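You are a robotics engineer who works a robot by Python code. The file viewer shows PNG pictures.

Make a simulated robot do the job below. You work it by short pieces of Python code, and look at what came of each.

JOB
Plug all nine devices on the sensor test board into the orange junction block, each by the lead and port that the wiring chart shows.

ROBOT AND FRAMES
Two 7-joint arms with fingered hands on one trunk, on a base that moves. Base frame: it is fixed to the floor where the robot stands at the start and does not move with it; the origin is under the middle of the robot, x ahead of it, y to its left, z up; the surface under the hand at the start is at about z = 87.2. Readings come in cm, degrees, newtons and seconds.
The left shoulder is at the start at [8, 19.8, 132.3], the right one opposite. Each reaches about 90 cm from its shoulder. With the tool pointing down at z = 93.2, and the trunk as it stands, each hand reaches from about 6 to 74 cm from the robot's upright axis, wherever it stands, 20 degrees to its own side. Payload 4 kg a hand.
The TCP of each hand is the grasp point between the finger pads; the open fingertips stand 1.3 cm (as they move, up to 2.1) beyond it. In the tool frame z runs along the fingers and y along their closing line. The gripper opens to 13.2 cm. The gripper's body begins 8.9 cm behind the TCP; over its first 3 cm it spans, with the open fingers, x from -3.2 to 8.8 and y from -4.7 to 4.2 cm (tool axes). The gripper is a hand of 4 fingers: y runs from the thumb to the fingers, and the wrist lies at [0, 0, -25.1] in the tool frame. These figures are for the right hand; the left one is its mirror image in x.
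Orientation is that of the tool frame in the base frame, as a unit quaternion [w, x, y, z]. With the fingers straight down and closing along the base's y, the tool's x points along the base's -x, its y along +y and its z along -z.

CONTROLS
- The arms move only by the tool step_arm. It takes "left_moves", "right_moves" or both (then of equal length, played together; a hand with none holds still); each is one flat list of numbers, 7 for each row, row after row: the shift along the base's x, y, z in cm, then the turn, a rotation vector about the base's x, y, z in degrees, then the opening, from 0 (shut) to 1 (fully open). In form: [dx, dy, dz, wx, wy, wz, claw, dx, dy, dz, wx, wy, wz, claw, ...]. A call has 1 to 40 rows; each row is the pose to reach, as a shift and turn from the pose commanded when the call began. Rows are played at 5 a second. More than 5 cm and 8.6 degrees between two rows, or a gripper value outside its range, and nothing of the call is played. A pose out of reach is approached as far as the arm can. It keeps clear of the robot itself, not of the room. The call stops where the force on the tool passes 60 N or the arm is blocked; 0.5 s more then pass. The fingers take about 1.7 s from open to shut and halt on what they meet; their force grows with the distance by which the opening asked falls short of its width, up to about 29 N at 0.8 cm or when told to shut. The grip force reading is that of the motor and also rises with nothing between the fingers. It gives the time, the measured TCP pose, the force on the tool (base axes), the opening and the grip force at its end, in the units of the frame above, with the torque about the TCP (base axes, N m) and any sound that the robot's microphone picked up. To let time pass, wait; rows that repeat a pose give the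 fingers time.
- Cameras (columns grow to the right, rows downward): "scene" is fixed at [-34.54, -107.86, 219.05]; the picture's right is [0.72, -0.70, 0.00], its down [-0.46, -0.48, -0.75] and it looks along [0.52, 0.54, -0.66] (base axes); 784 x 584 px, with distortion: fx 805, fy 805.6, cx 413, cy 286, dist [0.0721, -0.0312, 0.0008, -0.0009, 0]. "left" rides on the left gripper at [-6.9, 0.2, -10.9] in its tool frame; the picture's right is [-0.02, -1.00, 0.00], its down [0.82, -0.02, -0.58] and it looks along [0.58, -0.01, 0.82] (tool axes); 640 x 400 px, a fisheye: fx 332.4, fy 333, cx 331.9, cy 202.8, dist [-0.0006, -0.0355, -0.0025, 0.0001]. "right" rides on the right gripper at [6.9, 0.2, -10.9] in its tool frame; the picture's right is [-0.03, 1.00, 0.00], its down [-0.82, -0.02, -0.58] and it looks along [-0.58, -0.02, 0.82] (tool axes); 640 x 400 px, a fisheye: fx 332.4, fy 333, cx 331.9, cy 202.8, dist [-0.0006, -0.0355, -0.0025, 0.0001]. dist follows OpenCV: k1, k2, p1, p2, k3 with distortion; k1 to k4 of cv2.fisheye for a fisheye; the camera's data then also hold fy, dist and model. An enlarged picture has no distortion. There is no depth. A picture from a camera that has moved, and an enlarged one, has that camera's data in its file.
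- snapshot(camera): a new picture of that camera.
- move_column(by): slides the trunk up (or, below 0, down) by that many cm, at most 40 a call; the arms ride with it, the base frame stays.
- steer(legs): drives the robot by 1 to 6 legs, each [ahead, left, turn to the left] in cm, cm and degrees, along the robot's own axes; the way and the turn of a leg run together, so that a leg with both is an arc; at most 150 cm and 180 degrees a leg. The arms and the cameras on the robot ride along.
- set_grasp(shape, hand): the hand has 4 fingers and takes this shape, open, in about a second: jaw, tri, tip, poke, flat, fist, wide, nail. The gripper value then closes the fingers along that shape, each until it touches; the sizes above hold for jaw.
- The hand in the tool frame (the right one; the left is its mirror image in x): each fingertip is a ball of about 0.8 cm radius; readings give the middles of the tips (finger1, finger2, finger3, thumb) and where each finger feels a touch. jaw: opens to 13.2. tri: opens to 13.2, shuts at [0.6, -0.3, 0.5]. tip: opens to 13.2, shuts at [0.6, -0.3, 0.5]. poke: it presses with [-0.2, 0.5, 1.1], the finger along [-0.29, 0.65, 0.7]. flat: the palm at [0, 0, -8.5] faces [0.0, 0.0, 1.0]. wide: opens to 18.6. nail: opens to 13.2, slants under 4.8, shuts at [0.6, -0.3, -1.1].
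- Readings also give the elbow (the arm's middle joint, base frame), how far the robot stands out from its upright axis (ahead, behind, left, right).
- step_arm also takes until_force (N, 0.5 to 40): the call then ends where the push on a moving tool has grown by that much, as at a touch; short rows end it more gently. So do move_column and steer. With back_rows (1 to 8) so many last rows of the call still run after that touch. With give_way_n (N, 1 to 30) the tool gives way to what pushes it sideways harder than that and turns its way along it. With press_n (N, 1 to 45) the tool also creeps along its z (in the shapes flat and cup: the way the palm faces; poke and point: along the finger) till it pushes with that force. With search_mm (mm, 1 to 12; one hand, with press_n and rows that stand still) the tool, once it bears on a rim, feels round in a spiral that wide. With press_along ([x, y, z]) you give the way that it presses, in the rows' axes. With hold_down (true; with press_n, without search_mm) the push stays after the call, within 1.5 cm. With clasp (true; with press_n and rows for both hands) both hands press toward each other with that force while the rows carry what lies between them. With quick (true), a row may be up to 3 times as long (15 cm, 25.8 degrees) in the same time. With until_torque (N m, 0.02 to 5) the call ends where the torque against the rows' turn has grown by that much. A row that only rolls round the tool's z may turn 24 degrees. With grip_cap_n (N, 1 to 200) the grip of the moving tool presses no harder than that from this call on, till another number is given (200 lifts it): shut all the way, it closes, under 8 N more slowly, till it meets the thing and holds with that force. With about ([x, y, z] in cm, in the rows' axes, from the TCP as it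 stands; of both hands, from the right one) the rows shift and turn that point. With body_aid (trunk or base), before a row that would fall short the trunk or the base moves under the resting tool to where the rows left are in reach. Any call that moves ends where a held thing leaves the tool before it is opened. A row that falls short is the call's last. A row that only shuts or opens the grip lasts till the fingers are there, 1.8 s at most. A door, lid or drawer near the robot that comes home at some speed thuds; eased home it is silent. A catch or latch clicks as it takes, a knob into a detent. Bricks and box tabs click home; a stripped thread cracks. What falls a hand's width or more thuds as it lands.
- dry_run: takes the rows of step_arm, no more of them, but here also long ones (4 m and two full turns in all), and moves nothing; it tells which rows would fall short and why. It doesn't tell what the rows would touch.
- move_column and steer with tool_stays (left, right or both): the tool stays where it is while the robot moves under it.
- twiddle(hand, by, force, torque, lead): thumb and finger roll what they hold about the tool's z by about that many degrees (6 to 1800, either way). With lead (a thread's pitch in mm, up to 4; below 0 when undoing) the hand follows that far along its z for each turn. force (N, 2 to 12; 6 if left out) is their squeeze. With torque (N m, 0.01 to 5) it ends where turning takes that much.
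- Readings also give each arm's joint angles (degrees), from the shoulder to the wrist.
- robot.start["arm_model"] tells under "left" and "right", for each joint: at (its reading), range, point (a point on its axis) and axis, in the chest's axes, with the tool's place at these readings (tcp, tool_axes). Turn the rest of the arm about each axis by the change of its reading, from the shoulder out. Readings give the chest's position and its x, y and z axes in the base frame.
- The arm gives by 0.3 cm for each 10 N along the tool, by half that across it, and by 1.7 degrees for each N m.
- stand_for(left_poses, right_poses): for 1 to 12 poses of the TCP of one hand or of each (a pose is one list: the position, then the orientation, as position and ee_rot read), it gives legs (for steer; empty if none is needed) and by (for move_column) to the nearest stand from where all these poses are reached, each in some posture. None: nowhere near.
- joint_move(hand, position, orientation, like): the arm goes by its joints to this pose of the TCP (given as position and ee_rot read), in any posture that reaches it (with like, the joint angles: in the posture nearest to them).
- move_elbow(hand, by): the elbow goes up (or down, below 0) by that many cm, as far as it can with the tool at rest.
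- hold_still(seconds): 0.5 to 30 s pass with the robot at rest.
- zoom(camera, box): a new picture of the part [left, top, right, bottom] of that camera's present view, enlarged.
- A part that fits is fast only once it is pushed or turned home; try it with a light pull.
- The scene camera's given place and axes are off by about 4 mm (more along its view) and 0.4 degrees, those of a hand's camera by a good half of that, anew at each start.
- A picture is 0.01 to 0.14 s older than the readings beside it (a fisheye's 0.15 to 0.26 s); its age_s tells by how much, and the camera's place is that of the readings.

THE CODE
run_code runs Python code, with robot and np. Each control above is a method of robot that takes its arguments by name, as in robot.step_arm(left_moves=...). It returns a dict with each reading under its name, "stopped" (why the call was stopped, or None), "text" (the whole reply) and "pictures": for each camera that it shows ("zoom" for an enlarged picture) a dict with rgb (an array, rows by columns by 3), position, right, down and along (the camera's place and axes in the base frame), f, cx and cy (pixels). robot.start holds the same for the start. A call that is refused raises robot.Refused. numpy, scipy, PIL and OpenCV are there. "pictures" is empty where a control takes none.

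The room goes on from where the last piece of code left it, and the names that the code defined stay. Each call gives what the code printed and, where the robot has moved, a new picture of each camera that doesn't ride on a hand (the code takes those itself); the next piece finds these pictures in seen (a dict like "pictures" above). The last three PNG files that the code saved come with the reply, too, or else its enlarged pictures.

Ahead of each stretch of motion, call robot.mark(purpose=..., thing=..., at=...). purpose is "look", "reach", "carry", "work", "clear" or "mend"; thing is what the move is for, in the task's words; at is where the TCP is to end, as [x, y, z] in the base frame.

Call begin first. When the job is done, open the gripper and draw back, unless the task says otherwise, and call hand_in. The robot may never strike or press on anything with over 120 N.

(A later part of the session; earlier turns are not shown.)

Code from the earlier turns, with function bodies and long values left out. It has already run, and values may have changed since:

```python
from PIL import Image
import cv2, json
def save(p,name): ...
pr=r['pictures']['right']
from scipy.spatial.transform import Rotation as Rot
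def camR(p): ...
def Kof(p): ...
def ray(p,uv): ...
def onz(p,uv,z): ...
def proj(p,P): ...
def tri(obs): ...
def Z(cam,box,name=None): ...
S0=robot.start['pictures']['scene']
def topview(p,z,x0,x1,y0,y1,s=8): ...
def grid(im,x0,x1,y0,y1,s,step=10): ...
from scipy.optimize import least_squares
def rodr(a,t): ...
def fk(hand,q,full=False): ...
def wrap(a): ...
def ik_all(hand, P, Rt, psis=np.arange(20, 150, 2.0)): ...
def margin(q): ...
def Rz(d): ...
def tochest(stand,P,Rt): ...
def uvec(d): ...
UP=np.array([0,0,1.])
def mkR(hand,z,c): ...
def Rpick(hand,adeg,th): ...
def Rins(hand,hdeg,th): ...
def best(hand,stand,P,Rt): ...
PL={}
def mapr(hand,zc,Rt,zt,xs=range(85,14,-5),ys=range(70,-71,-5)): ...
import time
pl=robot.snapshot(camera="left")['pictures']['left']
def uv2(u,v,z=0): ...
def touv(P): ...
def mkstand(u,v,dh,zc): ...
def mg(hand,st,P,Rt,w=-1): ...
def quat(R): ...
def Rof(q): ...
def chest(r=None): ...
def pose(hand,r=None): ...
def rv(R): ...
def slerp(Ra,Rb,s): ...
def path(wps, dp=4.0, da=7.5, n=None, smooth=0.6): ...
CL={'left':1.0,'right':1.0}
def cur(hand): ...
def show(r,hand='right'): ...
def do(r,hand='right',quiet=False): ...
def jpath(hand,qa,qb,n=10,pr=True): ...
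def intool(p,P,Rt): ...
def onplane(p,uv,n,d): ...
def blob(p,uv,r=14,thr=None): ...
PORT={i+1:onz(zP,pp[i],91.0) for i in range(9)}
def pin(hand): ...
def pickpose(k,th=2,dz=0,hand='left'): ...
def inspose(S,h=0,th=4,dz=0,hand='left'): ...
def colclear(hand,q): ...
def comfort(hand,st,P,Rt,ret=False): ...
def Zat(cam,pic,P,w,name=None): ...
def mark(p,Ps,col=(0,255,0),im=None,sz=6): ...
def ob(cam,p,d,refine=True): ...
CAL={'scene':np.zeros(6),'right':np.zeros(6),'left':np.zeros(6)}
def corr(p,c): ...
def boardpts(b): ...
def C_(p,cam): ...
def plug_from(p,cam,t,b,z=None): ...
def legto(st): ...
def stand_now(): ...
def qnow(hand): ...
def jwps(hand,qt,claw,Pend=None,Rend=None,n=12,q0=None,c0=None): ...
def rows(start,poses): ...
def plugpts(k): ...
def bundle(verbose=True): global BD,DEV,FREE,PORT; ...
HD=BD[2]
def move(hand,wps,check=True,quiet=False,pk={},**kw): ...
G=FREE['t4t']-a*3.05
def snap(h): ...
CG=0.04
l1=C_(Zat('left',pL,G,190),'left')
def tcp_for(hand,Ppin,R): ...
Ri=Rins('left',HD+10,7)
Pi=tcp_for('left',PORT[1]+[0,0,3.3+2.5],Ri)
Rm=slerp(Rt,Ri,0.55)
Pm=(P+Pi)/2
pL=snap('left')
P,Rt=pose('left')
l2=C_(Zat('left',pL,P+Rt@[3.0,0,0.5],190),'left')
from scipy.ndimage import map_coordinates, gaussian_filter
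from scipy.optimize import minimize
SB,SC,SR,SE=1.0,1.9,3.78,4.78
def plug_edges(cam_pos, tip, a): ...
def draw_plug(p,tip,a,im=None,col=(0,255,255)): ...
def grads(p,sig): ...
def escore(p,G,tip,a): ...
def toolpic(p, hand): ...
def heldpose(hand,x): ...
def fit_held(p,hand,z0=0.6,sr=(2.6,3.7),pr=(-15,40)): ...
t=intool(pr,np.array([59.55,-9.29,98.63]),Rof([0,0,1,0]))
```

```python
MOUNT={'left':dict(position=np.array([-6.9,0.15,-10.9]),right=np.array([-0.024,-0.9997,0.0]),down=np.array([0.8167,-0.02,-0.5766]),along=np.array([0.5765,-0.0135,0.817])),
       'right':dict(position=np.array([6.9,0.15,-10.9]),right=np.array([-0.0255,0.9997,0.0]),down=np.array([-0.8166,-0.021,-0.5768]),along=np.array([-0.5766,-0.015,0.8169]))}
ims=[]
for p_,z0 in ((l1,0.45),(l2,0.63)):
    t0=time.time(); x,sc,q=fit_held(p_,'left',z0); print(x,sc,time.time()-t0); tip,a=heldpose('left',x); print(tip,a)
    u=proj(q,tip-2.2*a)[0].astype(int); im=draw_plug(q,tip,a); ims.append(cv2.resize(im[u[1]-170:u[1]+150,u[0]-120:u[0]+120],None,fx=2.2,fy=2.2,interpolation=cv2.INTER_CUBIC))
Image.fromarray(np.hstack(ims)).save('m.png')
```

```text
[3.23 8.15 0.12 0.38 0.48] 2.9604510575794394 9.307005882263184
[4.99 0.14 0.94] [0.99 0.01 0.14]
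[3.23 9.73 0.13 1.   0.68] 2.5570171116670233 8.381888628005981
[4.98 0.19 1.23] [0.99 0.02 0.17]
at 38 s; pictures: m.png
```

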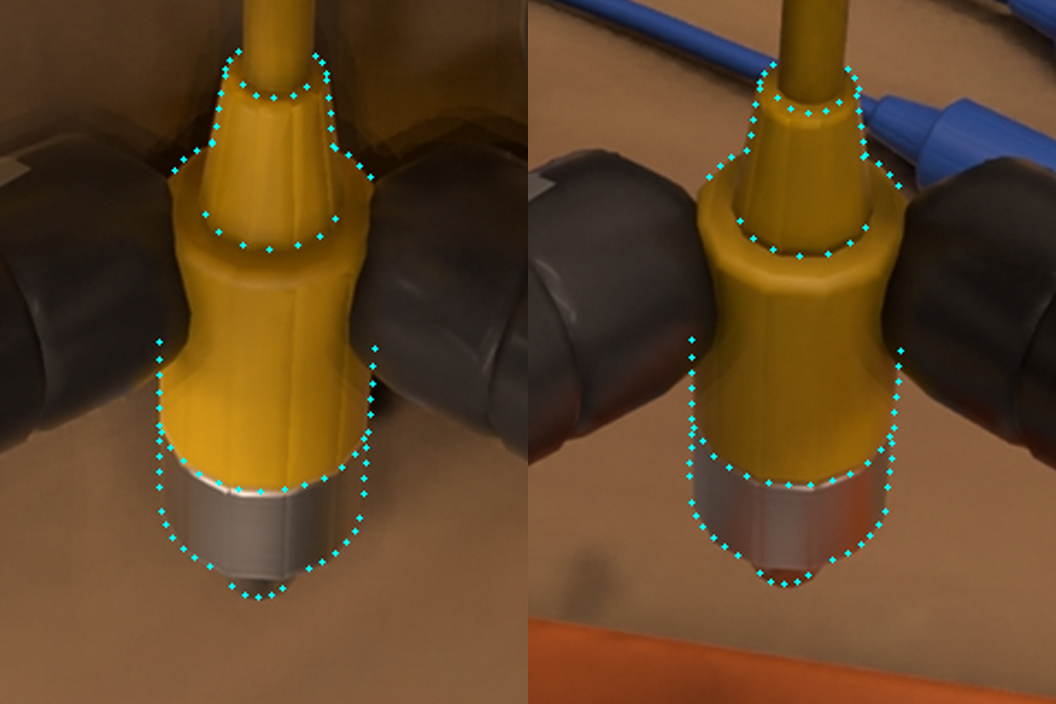

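```python
def toolpose_cam(p,hand):
    Rm=camR(MOUNT[hand]); Rt=camR(p).T@Rm; return np.array(p['position'])-Rt@MOUNT[hand]['position'],Rt
def raw(pc,p): q=dict(pc); q.update({k:p[k] for k in ('position','right','down','along')}); return q
l2r=raw(l2,pL)
ob('left',l2r,{1:(312,477),2:(551,516)},False)
def ring(p,uv,r=34):
    return blob(p,uv,r)
print(ring(l2,(312,477)),ring(l2,(551,516)))
bundle()
x,sc,q=fit_held(l2r,'left',0.63,sr=(3.1,3.4),pr=(5,15)); tipT,aT=heldpose('left',x); print(x)
Pc_,Rc_=toolpose_cam(pL,'left'); print(Pc_,pose('left')[0],rv(Rc_@pose('left')[1].T))
Sock=onz(C_(l2r,'left'),(312,477),PORT[1][2]); print('socket',Sock,PORT[1],'tip',Pc_+Rc_@tipT,'axis',Rc_@aT)
def align(Rt,aT):
    a=Rt@aT; w=np.cross(a,-UP); return Rot.from_rotvec(w/np.linalg.norm(w)*np.arcsin(np.linalg.norm(w))).as_matrix()@Rt
def delta_move(hand,Pfrom,Rfrom,Pto,Rto,claw):
    P,Rt=pose(hand); return (P+Pto-Pfrom,Rto@Rfrom.T@Rt,claw)
Rn=align(Rc_,aT); Pn=Sock+[0,0,0.5]-Rn@tipT; print(Pn,rv(Rn@Rc_.T))
r=move('left',[delta_move('left',Pc_,Rc_,Pn,Rn,CG)],pk=dict(dp=1.0,da=3))
pL=snap('left'); P,Rt=pose('left'); l3=Zat('left',pL,P+Rt@[3.0,0,0.5],190)
x,sc,q=fit_held(l3,'left',0.63,sr=(3.1,3.4),pr=(5,15)); tipT,aT=heldpose('left',x); print(x,sc)
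Pc_,Rc_=toolpose_cam(pL,'left'); print('tip',Pc_+Rc_@tipT,'axis',Rc_@aT)
Image.fromarray(mark(C_(l3,'left'),[PORT[1],PORT[2]],im=draw_plug(q,tipT,aT))).save('m.png')
s2=Zat('scene',S0,PORT[1]+[0,0,2],70,'s.png')
```

```text
[311.76 476.67] [551.49 515.72]
board [ 70.67  -7.77 -10.76  90.25  90.23   4.2    5.71 -14.3    0.02] 
 sd [0.09 0.06 0.09 0.12 0.12 0.01 0.01 0.04 0.03]
{'scene': array([-0.06, -0.09, -0.75,  0.16, -0.16, -0.17]), 'right': array([ 0.12,  0.17,  0.16,  0.07, -0.11,  0.01]), 'left': array([ 0.14, -0.03, -0.08, -0.09, -0.18,  0.04])}
{'screw9': array([ 68.03, -32.9 ,  87.56]), 't1': array([87.81, -5.57, 86.21]), 't2': array([90.61, -7.6 , 86.31]), 't3a': array([71.04, 24.43, 86.68]), 't3ar': array([72.99, 28.64, 86.58]), 't3b': array([73.06, 22.71, 86.66]), 't3br': array([75.41, 26.69, 86.61]), 't4r': array([85.62, 31.75, 86.99]), 't4t': array([87.77, 27.81, 86.62])}
rms 0.23 worst [('left', 'COUNT', [0.4, 0.8]), ('left', 'DECK', [0.6, -0.4]), ('right', 't1', [-0.5, -0.4]), ('scene', 'HOOD', [-0.2, -0.5])]
[ 3.12  9.6  -0.04  0.98  0.68]
[73.59  8.85 97.88] [73.55  8.88 97.89] [-0.03  0.02  0.04]
socket [73.82  8.78 90.25] [73.82  8.75 90.25] tip [74.19  8.85 92.9 ] axis [ 0.05  0.02 -1.  ]
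[73.46  8.86 95.76] [-0.99  2.63 -0.  ]
t 39.0 stopped None | P [73.21, 8.82, 95.79] F [-0.1, -0.3, -0.4] T [-0.02, 0.01, 0.0] gap 0.66 gf 5.6
  q [-34.9, -4.8, 0.1, 92.5, -55.1, -87.3, -154.0] elbow [40.49, 38.68, 104.89] base [21.65, 29.71, -40.0] chest [21.47, 29.2, 138.48]
   left_fingertips: [[-1.78, 0.86, 0.45], [1.77, 1.28, 0.45], [1.8, -1.15, 0.59], [-1.81, -0.91, 0.46]]
   left_touch: [-, [1.82, 0.64, 0.61], [1.79, -0.7, 0.63], -]
   left joints allow a turn about the tool's z of: [20.0, -320.0]
[ 3.14  9.5  -0.04  0.88  0.7 ] 2.3132056630532456
tip [73.84  8.66 90.75] axis [-0. -0. -1.]
at 39 s; pictures: scene, m.png, s.png
```

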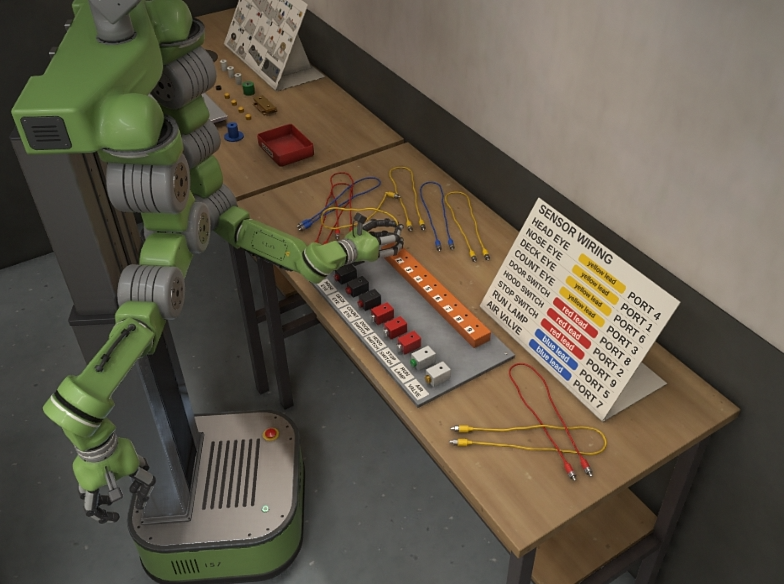

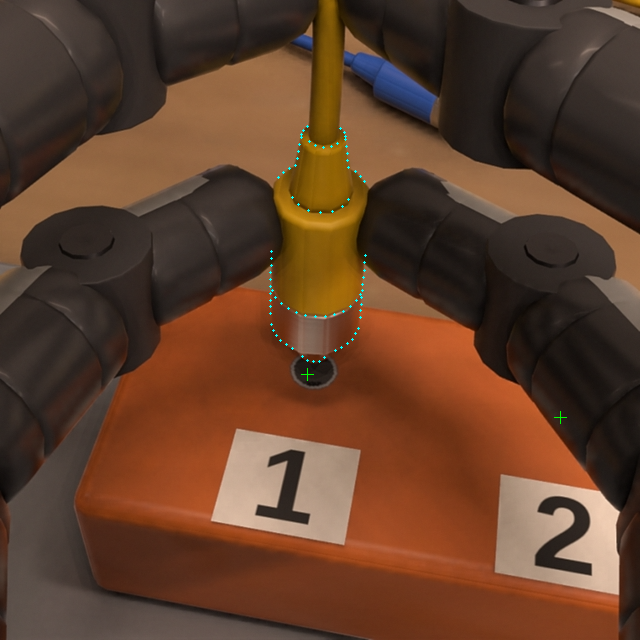

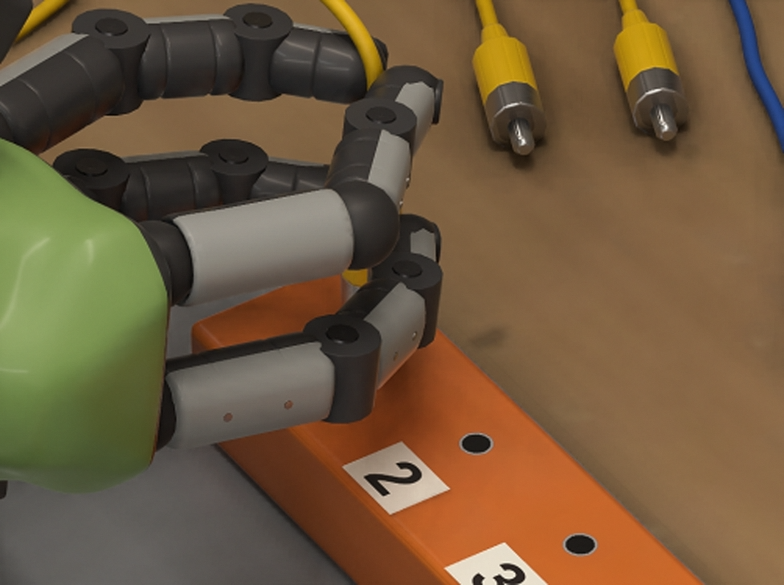

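```python
Sock=onz(C_(l3,'left'),(313.5,371),PORT[1][2]); tipW=Pc_+Rc_@tipT; e=Sock-tipW; print(Sock,e)
robot.mark(purpose="work",thing="push the plug into port 1",at=(pose('left')[0]+e-[0,0,1]).round(1).tolist())
def push(hand,e,depth,uf,claw,step=0.2):
    n=int(np.ceil(depth/step)); rw=[]
    for i in range(n):
        s=min(1,(i+1)/2); rw+=[float(e[0]*s),float(e[1]*s),float(-depth*(i+1)/n),0,0,0,claw]
    return do(robot.step_arm(**{hand+'_moves':rw},until_force=uf),hand)
z0=pose('left')[0][2]
r=push('left',e,1.9,10,CG); print('went',z0-pose('left')[0][2])
pL=snap('left'); P,Rt=pose('left'); l4=Zat('left',pL,P+Rt@[3.0,0,0.5],190)
x,sc,q=fit_held(l4,'left',0.63,sr=(2.9,3.4),pr=(0,20)); tipT,aT=heldpose('left',x); print(x,sc)
Pc_,Rc_=toolpose_cam(pL,'left'); print('tip',Pc_+Rc_@tipT,'axis',Rc_@aT)
Image.fromarray(mark(C_(l4,'left'),[PORT[1],PORT[2]],im=draw_plug(q,tipT,aT))).save('m.png')
```

```text
[73.87  8.64 90.25] [ 0.04 -0.02 -0.5 ]
t 41.4 stopped stopped in row 10 (left hand): the force on the tool changed by as much as was asked; the commanded pose now lies on the row's line, as far along as the tool got | P [73.37, 8.64, 94.76] F [-0.1, 0.1, 1.8] T [0.0, -0.02, -0.02] gap 0.66 gf 5.8
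  q [-34.7, -3.8, -0.5, 90.2, -55.9, -86.8, -152.3] elbow [40.58, 38.2, 104.71] base [21.65, 29.71, -40.0] chest [21.47, 29.22, 138.47]
   left_fingertips: [[-1.78, 0.86, 0.45], [1.77, 1.28, 0.45], [1.8, -1.15, 0.59], [-1.81, -0.91, 0.46]]
   left_touch: [-, [1.91, 0.65, 0.56], [1.81, -0.65, 0.58], -]
   left joints allow a turn about the tool's z of: [20.0, -320.0]
   stopped in row 10 (left hand): the force on the tool changed by as much as was asked; the commanded pose now lies on the row's line, as far along as the tool got
went 1.0300000000000011
[ 3.02 10.41 -0.02  3.96  0.67] 2.459557953619523
tip [73.91  8.54 89.82] axis [ 0.01  0.05 -1.  ]
at 41 s; pictures: scene, m.png
```

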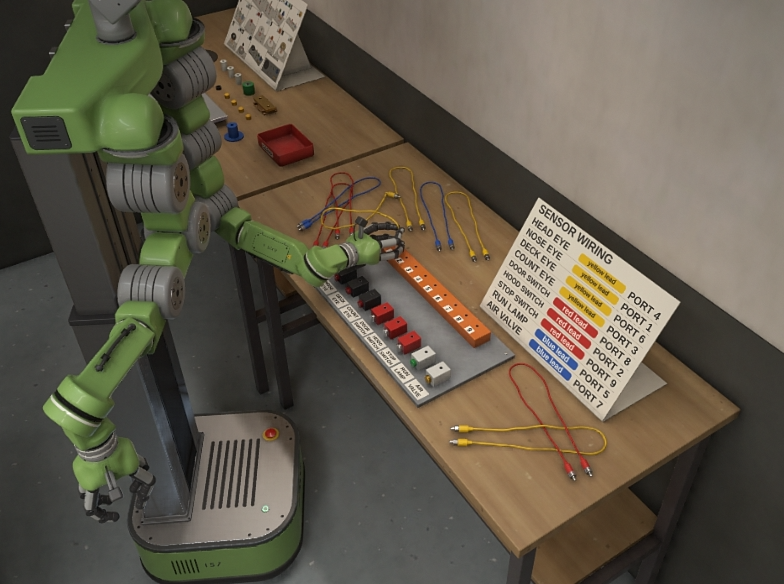

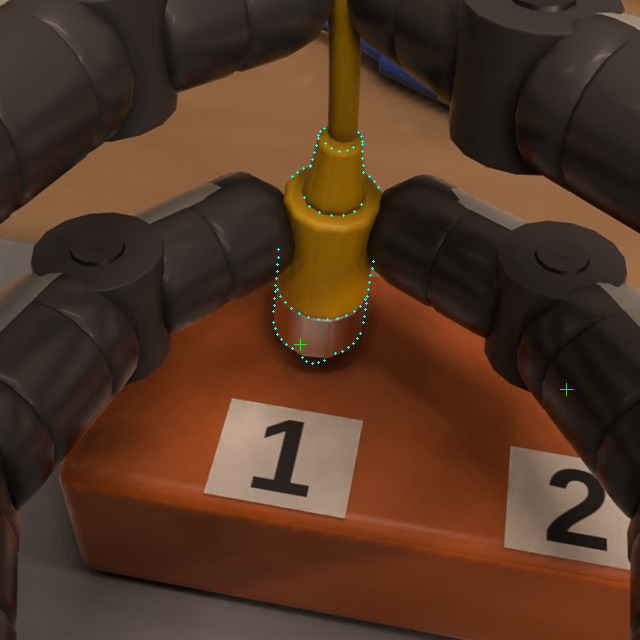

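```python
P,Rt=pose('left'); d=Rt[:,1]*0.13; z0=P[2]
r=do(robot.step_arm(left_moves=[float(d[0]),float(d[1]),0,0,0,0,0.0]*3),'left'); CL['left']=0.0
r=do(robot.step_arm(left_moves=[0,0,0,0,0,0,0.0]*5,press_n=14,press_along=[0,0,-1]),'left'); print('went',z0-pose('left')[0][2])
def look(hand,sr=(2.4,3.5),pr=(-5,25),z0=0.63,marks=(),name='m.png',w=190):
    global LK
    p=snap(hand); P,Rt=pose(hand); sg=1 if hand=='left' else -1; l=Zat(hand,p,P+Rt@[3.0*sg,0,0.5],w)
    x,sc,q=fit_held(l,hand,z0,sr=sr,pr=pr); tipT,aT=heldpose(hand,x); Pc,Rc=toolpose_cam(p,hand)
    print('held s,pitch,y,yaw,z',x,'score',round(sc,2),'| tip',Pc+Rc@tipT,'axis',Rc@aT)
    im=draw_plug(q,tipT,aT)
    if len(marks): im=mark(C_(l,hand),marks,im=im)
    Image.fromarray(im).save(name)
    LK=dict(p=p,l=l,lc=C_(l,hand),x=x,tipT=tipT,aT=aT,Pc=Pc,Rc=Rc,tip=Pc+Rc@tipT,sc=sc); return LK
look('left',marks=[PORT[1]]);
```

```text
t 42.2 stopped None | P [73.39, 8.74, 94.76] F [-0.6, -0.5, 3.4] T [-0.06, -0.02, -0.04] gap 0.65 gf 29.2
  q [-34.6, -4.1, -0.5, 90.5, -56.0, -86.6, -152.2] elbow [40.89, 38.87, 104.86] base [21.65, 29.71, -40.0] chest [21.39, 29.26, 138.49]
   left_fingertips: [[-1.82, 0.73, 0.3], [1.81, 1.03, 0.47], [1.8, -1.15, 0.59], [-1.83, -0.74, 0.35]]
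   left_touch: [-, [1.78, 0.64, 0.54], [1.8, -0.79, 0.67], -]
   left joints allow a turn about the tool's z of: [20.0, -320.0]
t 43.4 stopped None | P [73.4, 8.82, 94.34] F [-0.6, 0.1, 9.8] T [-0.02, -0.04, 0.01] gap 0.66 gf 28.7
  q [-34.6, -3.7, -0.8, 89.6, -56.5, -86.5, -151.3] elbow [40.43, 38.46, 104.69] base [21.65, 29.71, -40.0] chest [21.37, 29.27, 138.46]
   left_fingertips: [[-1.82, 0.73, 0.3], [1.81, 1.03, 0.47], [1.8, -1.15, 0.59], [-1.83, -0.74, 0.35]]
   left_touch: [-, [1.87, 0.6, 0.51], [1.77, -0.68, 0.56], -]
   left joints allow a turn about the tool's z of: [20.0, -320.0]
went 0.4200000000000017
held s,pitch,y,yaw,z [ 2.98 10.8  -0.08  2.08  0.66] score 2.61 | tip [73.86  8.6  89.58] axis [ 0.03  0.01 -1.  ]
at 43 s; pictures: scene, m.png
```

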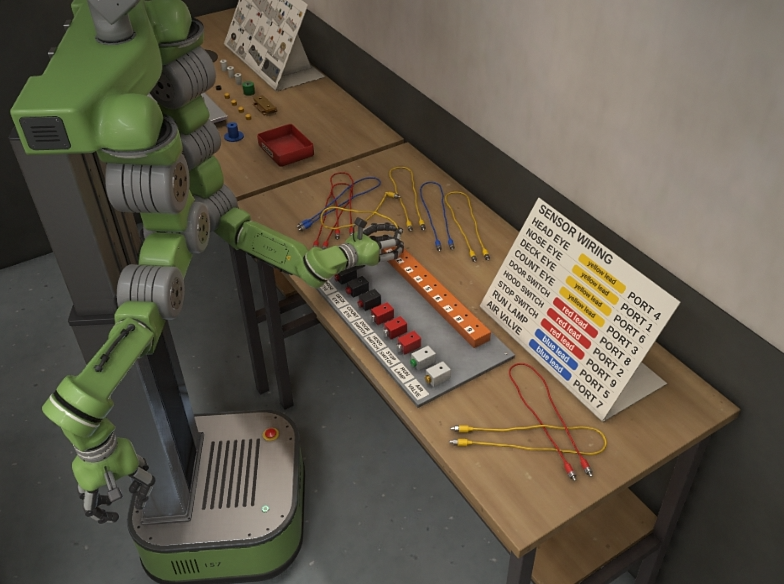

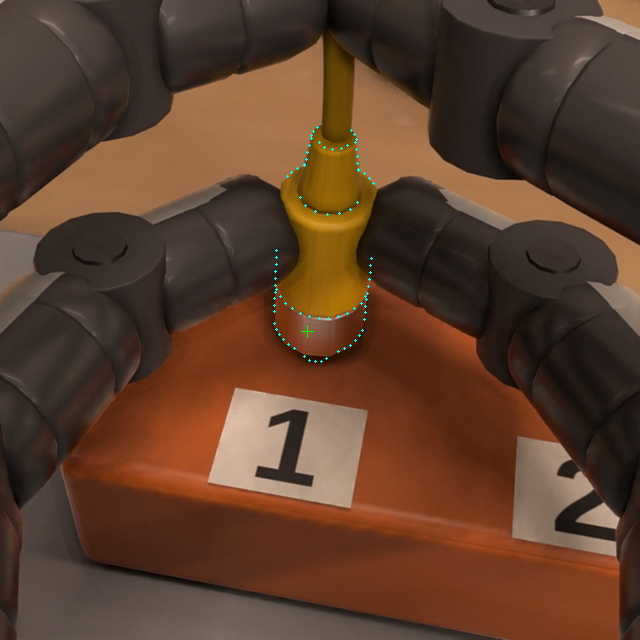

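```python
def subpix(p,uvs,w=5):
    g=cv2.cvtColor(p['rgb'],cv2.COLOR_RGB2LAB)[...,1].astype(np.float32)
    return cv2.cornerSubPix(g,np.array(uvs,np.float32).reshape(-1,1,2),(w,w),(-1,-1),(3,30,0.01)).reshape(-1,2)
c3=subpix(l3,[(235,429),(361,450),(346,545),(212,520)]); c5=subpix(LK['l'],[(236,388),(367,410),(351,508),(208,483)]); print(c3,c5)
L3=onz(C_(l3,'left'),c3,PORT[1][2]); print(L3-Sock, np.linalg.norm(np.diff(np.r_[L3,L3[:1]],axis=0),axis=1))
o=least_squares(lambda t:(proj(LK['lc'],L3+t)-c5).ravel(),np.zeros(3)); print(o.x,o.fun)
print('socket now',Sock+o.x,'tip',LK['tip'], proj(LK['lc'],Sock+o.x), proj(LK['lc'],LK['tip']-LK['Rc']@LK['aT']))
s2=Zat('scene',S0,PORT[1]+[0,0,2],60,'s.png')
```

```text
[[236.   428.03]
 [360.26 449.59]
 [343.47 544.96]
 [210.32 520.53]] [[234.65 387.14]
 [367.58 410.11]
 [349.63 508.19]
 [207.14 482.17]]
[[-1.11  1.23  0.  ]
 [-1.48 -0.73  0.  ]
 [-3.06 -0.43  0.  ]
 [-2.69  1.53  0.  ]] [2.   1.61 2.   1.61]
[-0.05 -0.05  0.02] [ 0.27  0.06 -0.1  -0.04  0.07  0.01 -0.23 -0.02]
socket now [73.82  8.59 90.27] tip [73.86  8.6  89.58] [[317.6  329.58]] [[318.68 316.99]]
at 43 s; pictures: s.png
```

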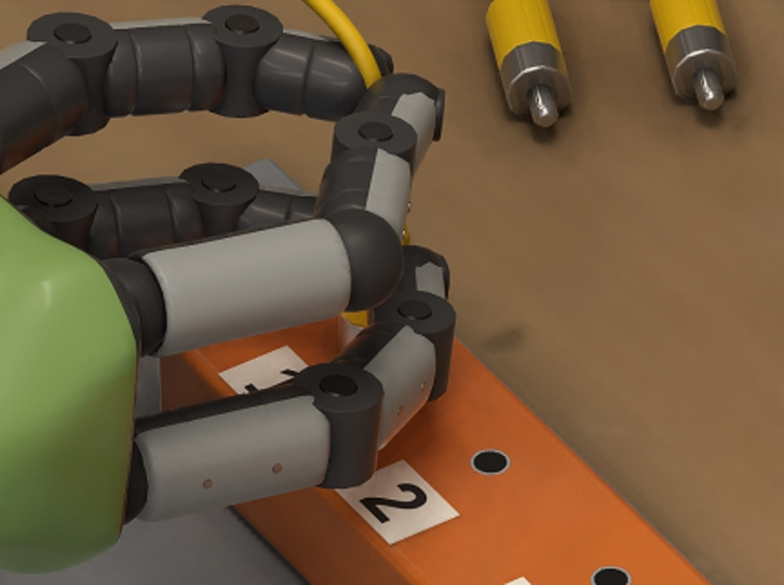

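```python
z0=pose('left')[0][2]
r=do(robot.step_arm(left_moves=[0,0,0,0,0,0,0.0]*8,press_n=19,press_along=[0,0,-1]),'left'); print('went',z0-pose('left')[0][2])
look('left',marks=[PORT[1]]);
```

```text
t 45.3 stopped None | P [73.39, 8.85, 94.18] F [-0.6, 1.8, 20.0] T [-0.04, -0.03, 0.01] gap 0.66 gf 28.7
  q [-34.6, -3.3, -1.1, 88.6, -57.2, -86.4, -150.2] elbow [40.67, 38.35, 104.83] base [21.65, 29.71, -40.0] chest [21.26, 29.4, 138.45]
   left_fingertips: [[-1.82, 0.73, 0.3], [1.73, 1.17, 0.55], [1.84, -1.06, 0.54], [-1.83, -0.74, 0.35]]
   left_touch: [-, [1.84, 0.6, 0.47], [1.78, -0.71, 0.55], -]
   left joints allow a turn about the tool's z of: [20.0, -320.0]
   heard: snap
went 0.1599999999999966
held s,pitch,y,yaw,z [ 2.88 12.59 -0.07  1.69  0.61] score 2.39 | tip [73.91  8.59 89.54] axis [ 0.06  0.   -1.  ]
at 45 s; pictures: scene, m.png
```

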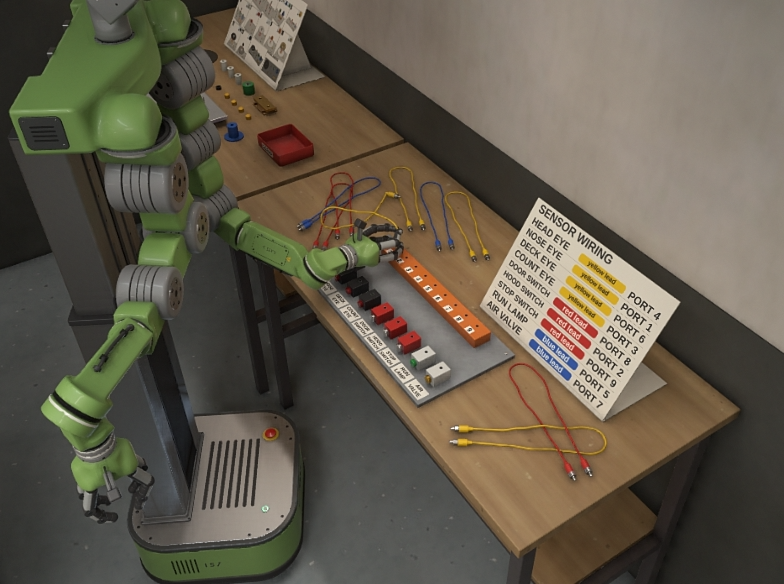

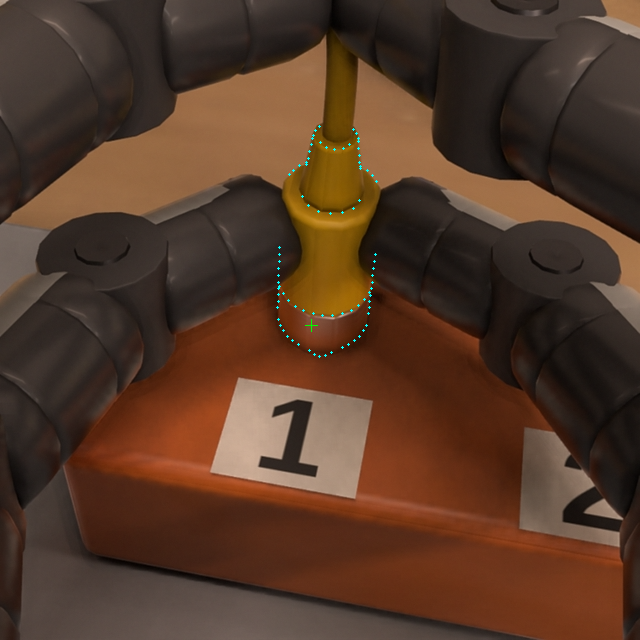

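```python
def release(hand,back=7,op=0.17,up=0.0):
    P,Rt=pose(hand); robot.mark(purpose="clear",thing="let go of the plug",at=(P-Rt[:,2]*back+[0,0,up]).round(1).tolist())
    rw=[0,0,0.1,0,0,0,op]
    for s in (0.6,2.0,4.0,back-1,back): 
        d=-Rt[:,2]*s+[0,0,0.1+up*(s/back)**2]; rw+=[float(d[0]),float(d[1]),float(d[2]),0,0,0,op]
    CL[hand]=op; return do(robot.step_arm(**{hand+'_moves':rw}),hand)
r=release('left',back=8)
pL=snap('left'); save(pL,'l.png')
s2=Z('scene',[280,150,480,300],'s.png')
```

```text
t 47.0 stopped None | P [65.59, 9.03, 94.6] F [-1.1, 0.4, -0.9] T [0.02, 0.03, 0.0] gap 2.28 gf 0.1
  q [-49.3, -6.6, 0.1, 92.2, -47.1, -105.6, -141.7] elbow [40.46, 39.7, 104.87] base [21.65, 29.71, -40.0] chest [21.4, 29.42, 138.55]
   left_fingertips: [[-1.79, 1.89, 0.52], [1.79, 1.98, 0.5], [1.75, -2.04, 0.52], [-1.83, -1.95, 0.49]]
   left joints allow a turn about the tool's z of: [30.0, -310.0]
at 47 s; pictures: scene, l.png, s.png
```

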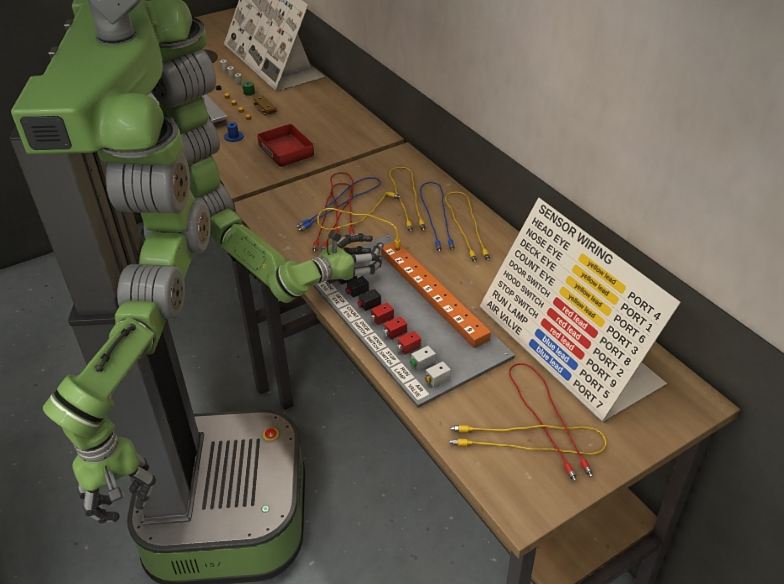

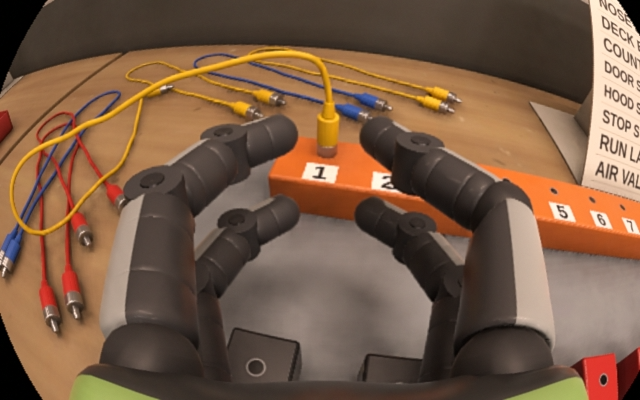

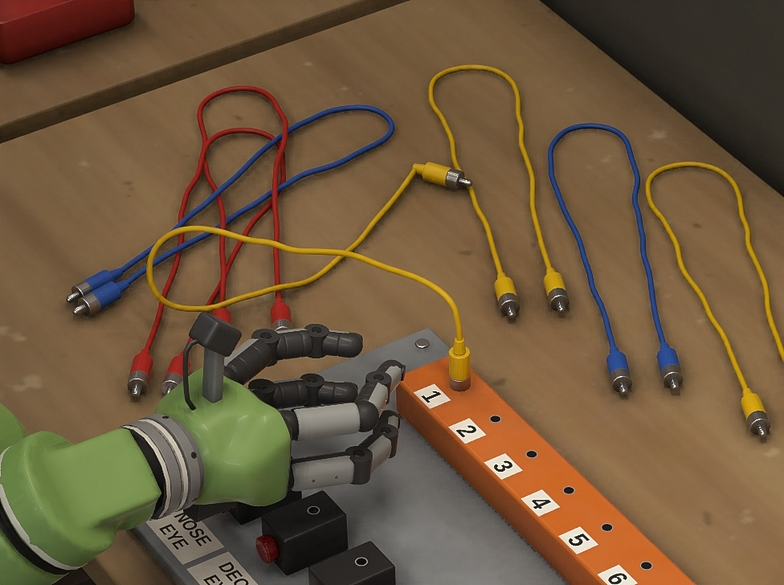

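```python
sA=Z('scene',[360,175,420,220],'sA.png')
lA=Z('left',[110,45,230,165],'lA.png')
lB=Z('left',[0,120,220,340],'lB.png')
```

```text
at 47 s; pictures: sA.png, lA.png, lB.png
```

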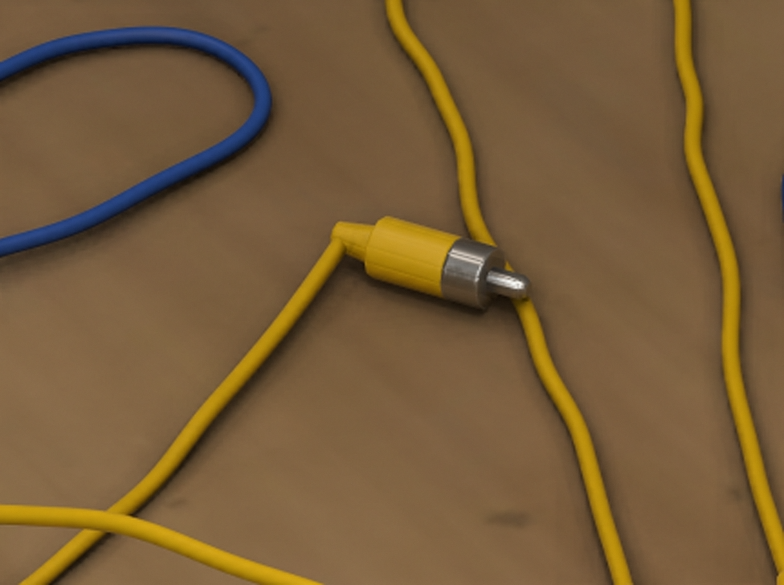

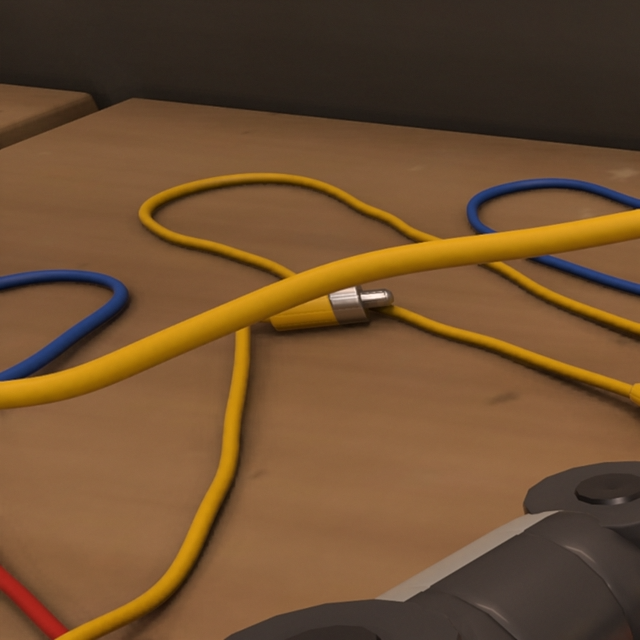

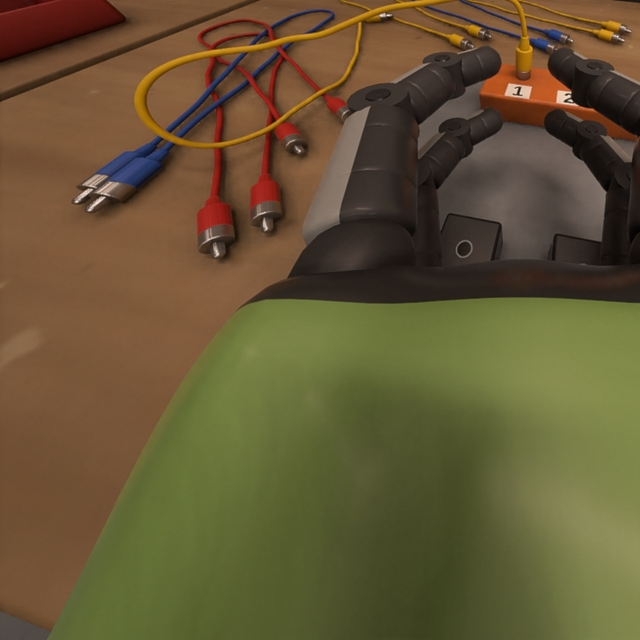

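```python
def trace3d(pa,A,pb,B):
    A=np.array(A,float);B=np.array(B,float); t=np.linspace(0,len(B)-1,600); Bd=np.c_[np.interp(t,range(len(B)),B[:,0]),np.interp(t,range(len(B)),B[:,1])]
    oa,ob_=np.array(pa['position']),np.array(pb['position']); db=ray(pb,Bd); out=[]
    for i,da in enumerate(ray(pa,A)):
        n=np.cross(da,ob_-oa); n/=np.linalg.norm(n); f=db@n; ks=np.where(f[:-1]*f[1:]<=0)[0]
        if not len(ks): ks=[np.abs(f).argmin()]
        k=min(ks,key=lambda k:abs(k/599-i/(len(A)-1))); out.append(tri([(pa,A[i]),(pb,Bd[k])])[0])
    return np.array(out)
T=trace3d(C_(s2,'scene'),[(459,340),(458,305),(440,283),(400,268),(360,255),(310,250),(270,241),(220,230),(185,229),(160,243),(150,268),(157,295),(180,307),(215,303),(260,293),(305,281),(335,262),(370,220),(415,170)],
 C_(pL,'left'),[(329,102),(326,72),(310,55),(280,52),(240,60),(200,72),(160,88),(125,103),(90,122),(55,140),(25,160),(12,190),(18,222),(38,233),(65,222),(90,192),(122,160),(135,125),(143,97)])
print(T.round(1), np.linalg.norm(np.diff(T,axis=0),axis=1).sum())
print(plug_from(sA,'scene',(530,288),(340,233)), tri([(C_(sA,'scene'),(520,285)),(C_(lA,'left'),(386,298))]))
for k,(t,b) in {'R2a':((219,255),(215,195)),'R2b':((269,229),(266,176)),'R3a':((301,151),(280,124))}.items(): print(k,plug_from(lB,'left',t,b),PL[k])
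```

```text
[[ 73.8   8.7  94. ]
 [ 74.4   9.4  96.1]
 [ 74.5  11.2  96.9]
 [ 74.   14.5  96.5]
 [ 74.1  18.4  95.5]
 [ 72.3  21.4  95.2]
 [ 71.9  25.   94.3]
 [ 70.9  29.   93.6]
 [ 69.4  30.9  93.4]
 [ 67.9  32.   92.5]
 [ 66.8  31.8  91.1]
 [ 66.9  31.5  88.9]
 [ 62.7  23.3  94.6]
 [ 72.1  31.9  85.2]
 [ 73.7  28.7  86.9]
 [ 76.7  27.4  87.1]
 [ 71.7  18.2  96.2]
 [ 83.2  27.8  88.8]
 [144.2  90.7  31.4]] 200.87272606771722
((array([92.35, 31.11, 86.68]), np.float64(-70.67955940445293)), np.float64(4.677164620426555)) (array([93.61, 28.65, 86.37]), [0.02, 0.02])
R2a ((array([62.92, 28.47, 86.68]), np.float64(-138.14679259060213)), np.float64(4.918206529983481)) (array([62.32, 29.28, 86.65]), np.float64(-146.93020832346994))
R2b ((array([64.43, 26.39, 86.68]), np.float64(-143.09419093444956)), np.float64(4.618441702511384)) (array([64.4 , 26.8 , 86.65]), np.float64(-141.3718292600307))
R3a ((array([69.78, 28.58, 86.68]), np.float64(-129.0387451750728)), np.float64(4.458182494541471)) (array([72.23, 27.05, 86.65]), np.float64(-115.01494339110319))
at 47 s; pictures: none, as the robot has not moved
```

```python
ZT=86.0; ZP=86.7
sB=Z('scene',[290,215,350,260],'sB.png')
def fit_table(views,P0,a0,rng=0.8,zfree=False):
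    # views: corrected pictures; P0 pinch point (3.2 behind the tip); returns pinch point, heading, pitch
    Gs=[(v,grads(v,4),grads(v,1.6)) for v in views]
    def ps(x):
        pt=np.radians(x[3]); a=uvec(x[2])*np.cos(pt)-UP*np.sin(pt)
        zc=ZP+(2.2*np.sin(pt) if pt>0 else 0.55*np.sin(-pt))+x[4]
        return np.array([x[0],x[1],zc])+3.2*a,a
    f=lambda x,k:np.mean([escore(g[0],g[k],*ps(x)) for g in Gs])
    a=uvec(a0);b=uvec(a0+90); c=[]
    for i in np.arange(-rng,rng+.01,0.2):
        for j in np.arange(-rng,rng+.01,0.15):
            for da in (-7,0,7):
                Q=P0+a*i+b*j; x=np.array([Q[0],Q[1],a0+da,0,0]); c.append((f(x,1),tuple(x)))
    c.sort(reverse=True); sc=np.array([.1,.1,2,2,.1]); bst=None
    for _,x in c[:3]:
        x=np.array(x)
        for k in (1,2):
            o=minimize(lambda d:-f(x+d*sc,k)+0.004*((x+d*sc)[3]/2)**2+(0.003 if zfree else 0.1)*((x+d*sc)[4]/0.1)**2,np.zeros(5),method='Nelder-Mead',options=dict(initial_simplex=np.r_[np.zeros((1,5)),np.eye(5)*0.6],xatol=0.03,fatol=1e-3,maxfev=250)); x=x+o.x*sc
        if bst is None or o.fun<bst[0]: bst=(o.fun,x)
    x=bst[1]; tip,a=ps(x); return tip-3.2*a,x[2],x[3],-bst[0],tip,a
st=stand_now()
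PL['R2a']=(np.array([62.7,28.9,ZP]),-141.)
for dz in (0,6): print(comfort('left',st,*pickpose('R2a',th=1,dz=dz),True))
print(qnow('left'))
```

```text
(6, [19, -25, 23, 110, 54, -139, -156])
(3, [19, -32, 41, 108, 70, -158, -141])
[ -49.3   -6.6    0.1   92.2  -47.1 -105.6 -141.7]
at 47 s; pictures: sB.png
```

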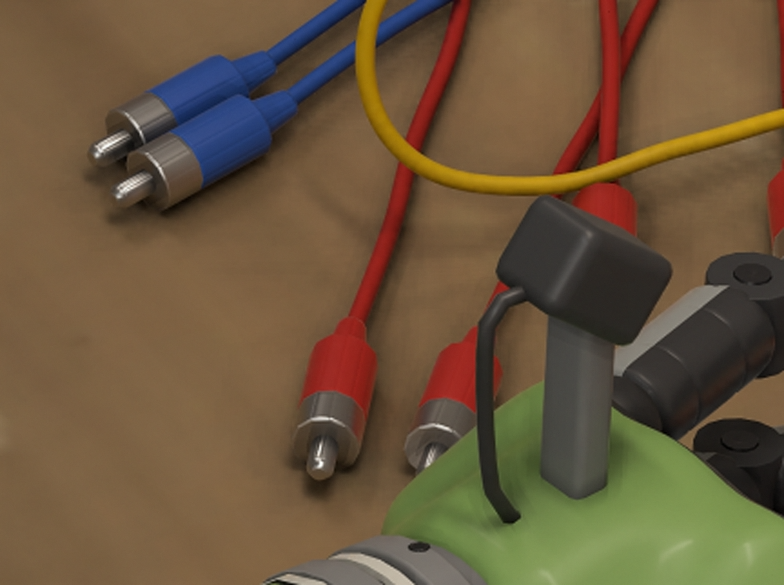

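```python
PL['R2a'],L=plug_from(sB,'scene',(319,474),(352,322)); print(PL['R2a'],L)
x,y,h,zc=stand_now(); print(touv([x,y,0]),h-HD)
for (u,v,dh,zc) in [(-29,90.9,-29.3,138.5),(-29,90.9,-29.3,142.5),(-33,92,-29.3,138.5),(-33,94,-25,138.5),(-35,92,-25,138.5),(-29,90,-15,138.5)]:
    st=mkstand(u,v,dh,zc); print((u,v,dh,zc),[comfort('left',st,*pickpose('R2a',th=1,dz=dz),True) for dz in (0,6)],comfort('left',st,*inspose(PORT[2],12,7),True))
```

```text
(array([62.95, 28.5 , 86.7 ]), np.float64(-136.99915282057506)) 4.906561724189914
[-29.32  90.83   0.  ] -29.24403616904837
(-29, 90.9, -29.3, 138.5) [(6, [18, -25, 23, 110, 54, -139, -151]), (4, [18, -33, 41, 108, 69, -157, -136])] (25, [-38, -15, 56, 27, -60, -93, -131])
(-29, 90.9, -29.3, 142.5) [(5, [18, -27, 25, 102, 45, -125, -161]), (6, [18, -24, 23, 113, 60, -147, -145])] (22, [-38, -6, 40, 30, -61, -93, -127])
(-33, 92, -29.3, 138.5) [(8, [17, -19, 26, 101, 54, -139, -151]), (6, [17, -25, 42, 99, 69, -157, -136])] (22, [-34, -7, 50, 25, -64, -87, -134])
(-33, 94, -25, 138.5) [(12, [8, -16, 26, 98, 54, -139, -146]), (10, [8, -29, 55, 86, 60, -147, -139])] (19, [-39, 5, 39, 25, -63, -88, -133])
(-35, 92, -25, 138.5) [(12, [12, -13, 24, 96, 54, -139, -150]), (8, [12, -26, 54, 84, 60, -147, -144])] (20, [-35, 2, 42, 25, -66, -84, -135])
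(-29, 90, -15, 138.5) [(15, [0, -19, 26, 101, 54, -139, -148]), (15, [0, -46, 78, 72, 49, -131, -153])] (21, [-49, -2, 46, 25, -63, -89, -133])
at 47 s; pictures: none, as the robot has not moved
```

```python
OP=0.17
def grasp_pose(hand,G,adeg,th=1.0,zb=0.97):
    R=Rpick(hand,adeg,th); return np.array([G[0],G[1],ZT+zb])-R@pin(hand),R
G,ad=PL['R2a']; Pg,Rg=grasp_pose('left',G,ad)
robot.mark(purpose="reach",thing="red lead's plug for port 2",at=Pg.round(1).tolist())
P,Rt=pose('left')
r=move('left',[(np.array([62,16,98.5]),slerp(Rt,Rg,0.5),OP),(Pg+uvec(ad)*1.5+[0,0,8],Rg,OP),(Pg+uvec(ad)*0.8+[0,0,3.2],Rg,OP)])
def look_table(hand,G,ad,name='m.png',w=170,rng=0.8,**kw):
    global LT
    p=snap(hand); l=Zat(hand,p,G,w); lc=C_(l,hand); G2,a2,pt,sc,tip,a=fit_table([lc],G,ad,rng,**kw); Pc,Rc=toolpose_cam(p,hand)
    print('plug',G2,'head',round(a2,1),'pitch',round(pt,1),'score',round(sc,2),'shift',G2-G)
    Image.fromarray(np.hstack([draw_plug(lc,tip,a),cv2.resize(p['rgb'],(1024,640))])).save(name)
    LT=dict(G=G2,ad=a2,pt=pt,Pc=Pc,Rc=Rc,p=p,l=l,lc=lc); return LT
if r: look_table('left',G,ad)
```

```text
t 51.0 stopped None | P [63.48, 29.17, 90.81] F [-0.1, -0.6, 0.4] T [-0.01, 0.01, -0.01] gap 2.28 gf 0.1
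  q [16.7, -26.4, 26.9, 113.5, 64.5, -152.3, -139.7] elbow [36.97, 41.07, 106.58] base [21.65, 29.71, -40.0] chest [21.44, 29.47, 138.55]
   left_fingertips: [[-1.79, 1.89, 0.52], [1.79, 1.98, 0.5], [1.75, -2.04, 0.52], [-1.83, -1.95, 0.49]]
   left joints allow a turn about the tool's z of: [40.0, -70.0]
plug [62.9  28.27 86.85] head -137.8 pitch 3.9 score 2.64 shift [-0.05 -0.22  0.15]
at 51 s; pictures: scene, m.png
```

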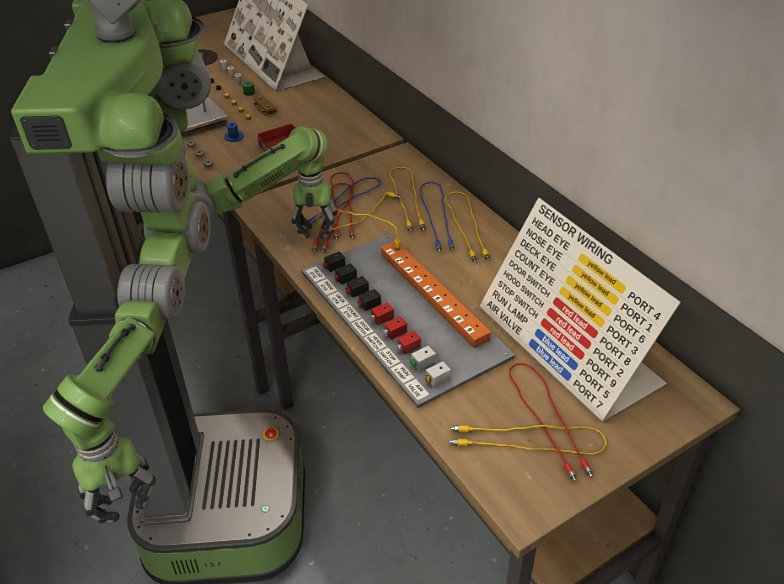

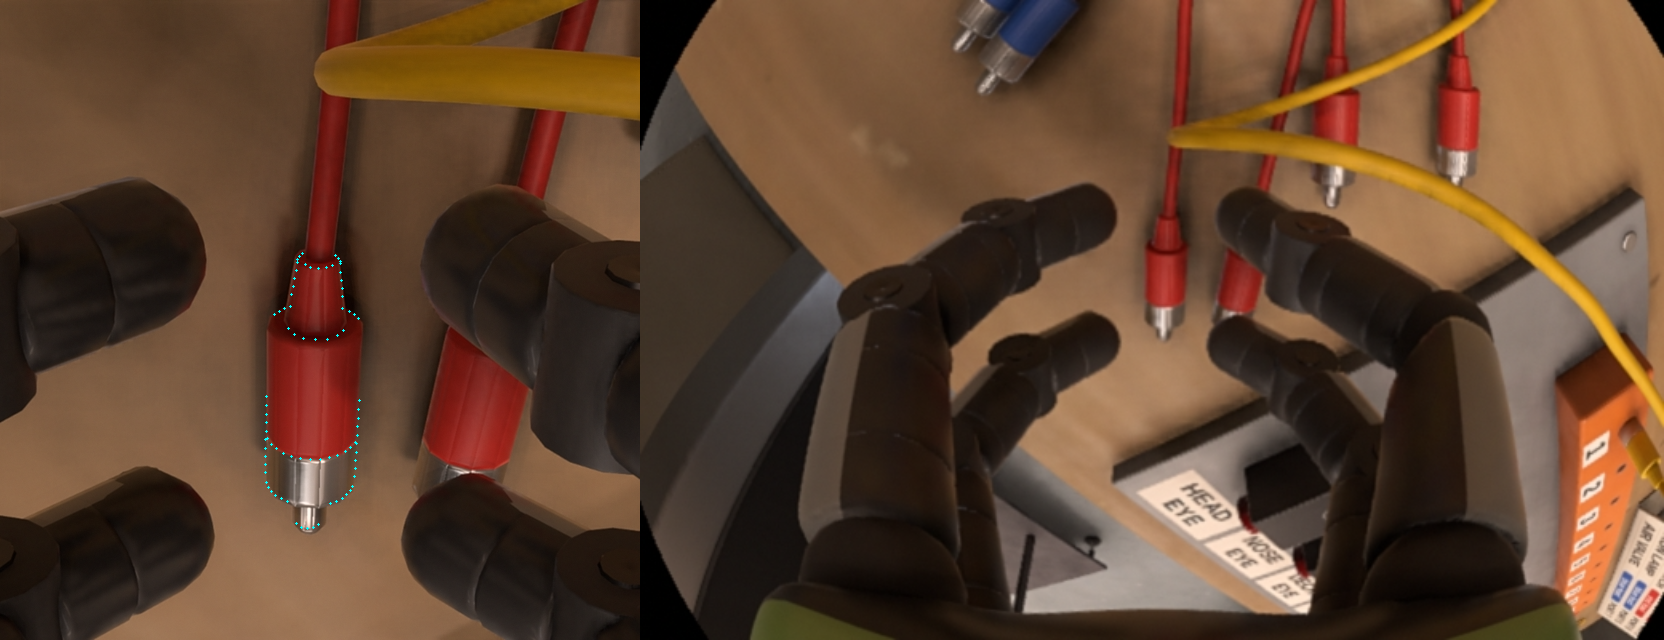

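```python
def pick(hand,side=0.0,rear=0.0,th=1.0,s_extra=0.0,op=None,zb=0.97):
    # side: shift along the tool's y; rear: enter this far behind and slide forward
    op=OP if op is None else op
    G,ad=LT['G'],LT['ad']; a=uvec(ad); Pg,Rg=grasp_pose(hand,G-a*s_extra,ad,th,zb); Pg=Pg+Rg[:,1]*side
    D=lambda P,c=op: delta_move(hand,LT['Pc'],LT['Rc'],P,Rg,c)
    if rear: w=[D(Pg-a*rear+[0,0,1.5]),D(Pg-a*rear+[0,0,0.08]),D(Pg-a*rear*0.5+[0,0,0.05]),D(Pg)]
    else: w=[D(Pg+[0,0,1.5]),D(Pg)]
    r=move(hand,w,check=False,pk=dict(dp=0.9,da=4,smooth=0.25)); return r
r=pick('left',side=0.3,rear=1.4)
P,Rt=pose('left'); print('tips z',(P+np.array(r['left_fingertips'])@Rt.T)[:,2])
look('left',sr=(2.4,4.0),pr=(-6,12),z0=0.75);
```

```text
t 53.0 stopped None | P [63.87, 29.67, 87.54] F [-0.3, -0.3, -0.7] T [0.02, -0.02, -0.02] gap 2.27 gf 0.0
  q [18.2, -22.9, 18.5, 113.5, 55.9, -141.5, -150.5] elbow [36.38, 41.02, 106.11] base [21.65, 29.71, -40.0] chest [21.41, 29.47, 138.55]
   left_fingertips: [[-1.79, 1.89, 0.52], [1.79, 1.98, 0.5], [1.75, -2.04, 0.52], [-1.83, -1.95, 0.49]]
   left joints allow a turn about the tool's z of: [20.0, -240.0]
tips z [86.99 87.07 87.04 87.02]
held s,pitch,y,yaw,z [ 3.05  1.46 -0.18 -0.36  0.77] score 2.82 | tip [60.47 26.21 86.75] axis [-0.73 -0.68 -0.01]
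at 53 s; pictures: scene, m.png
```

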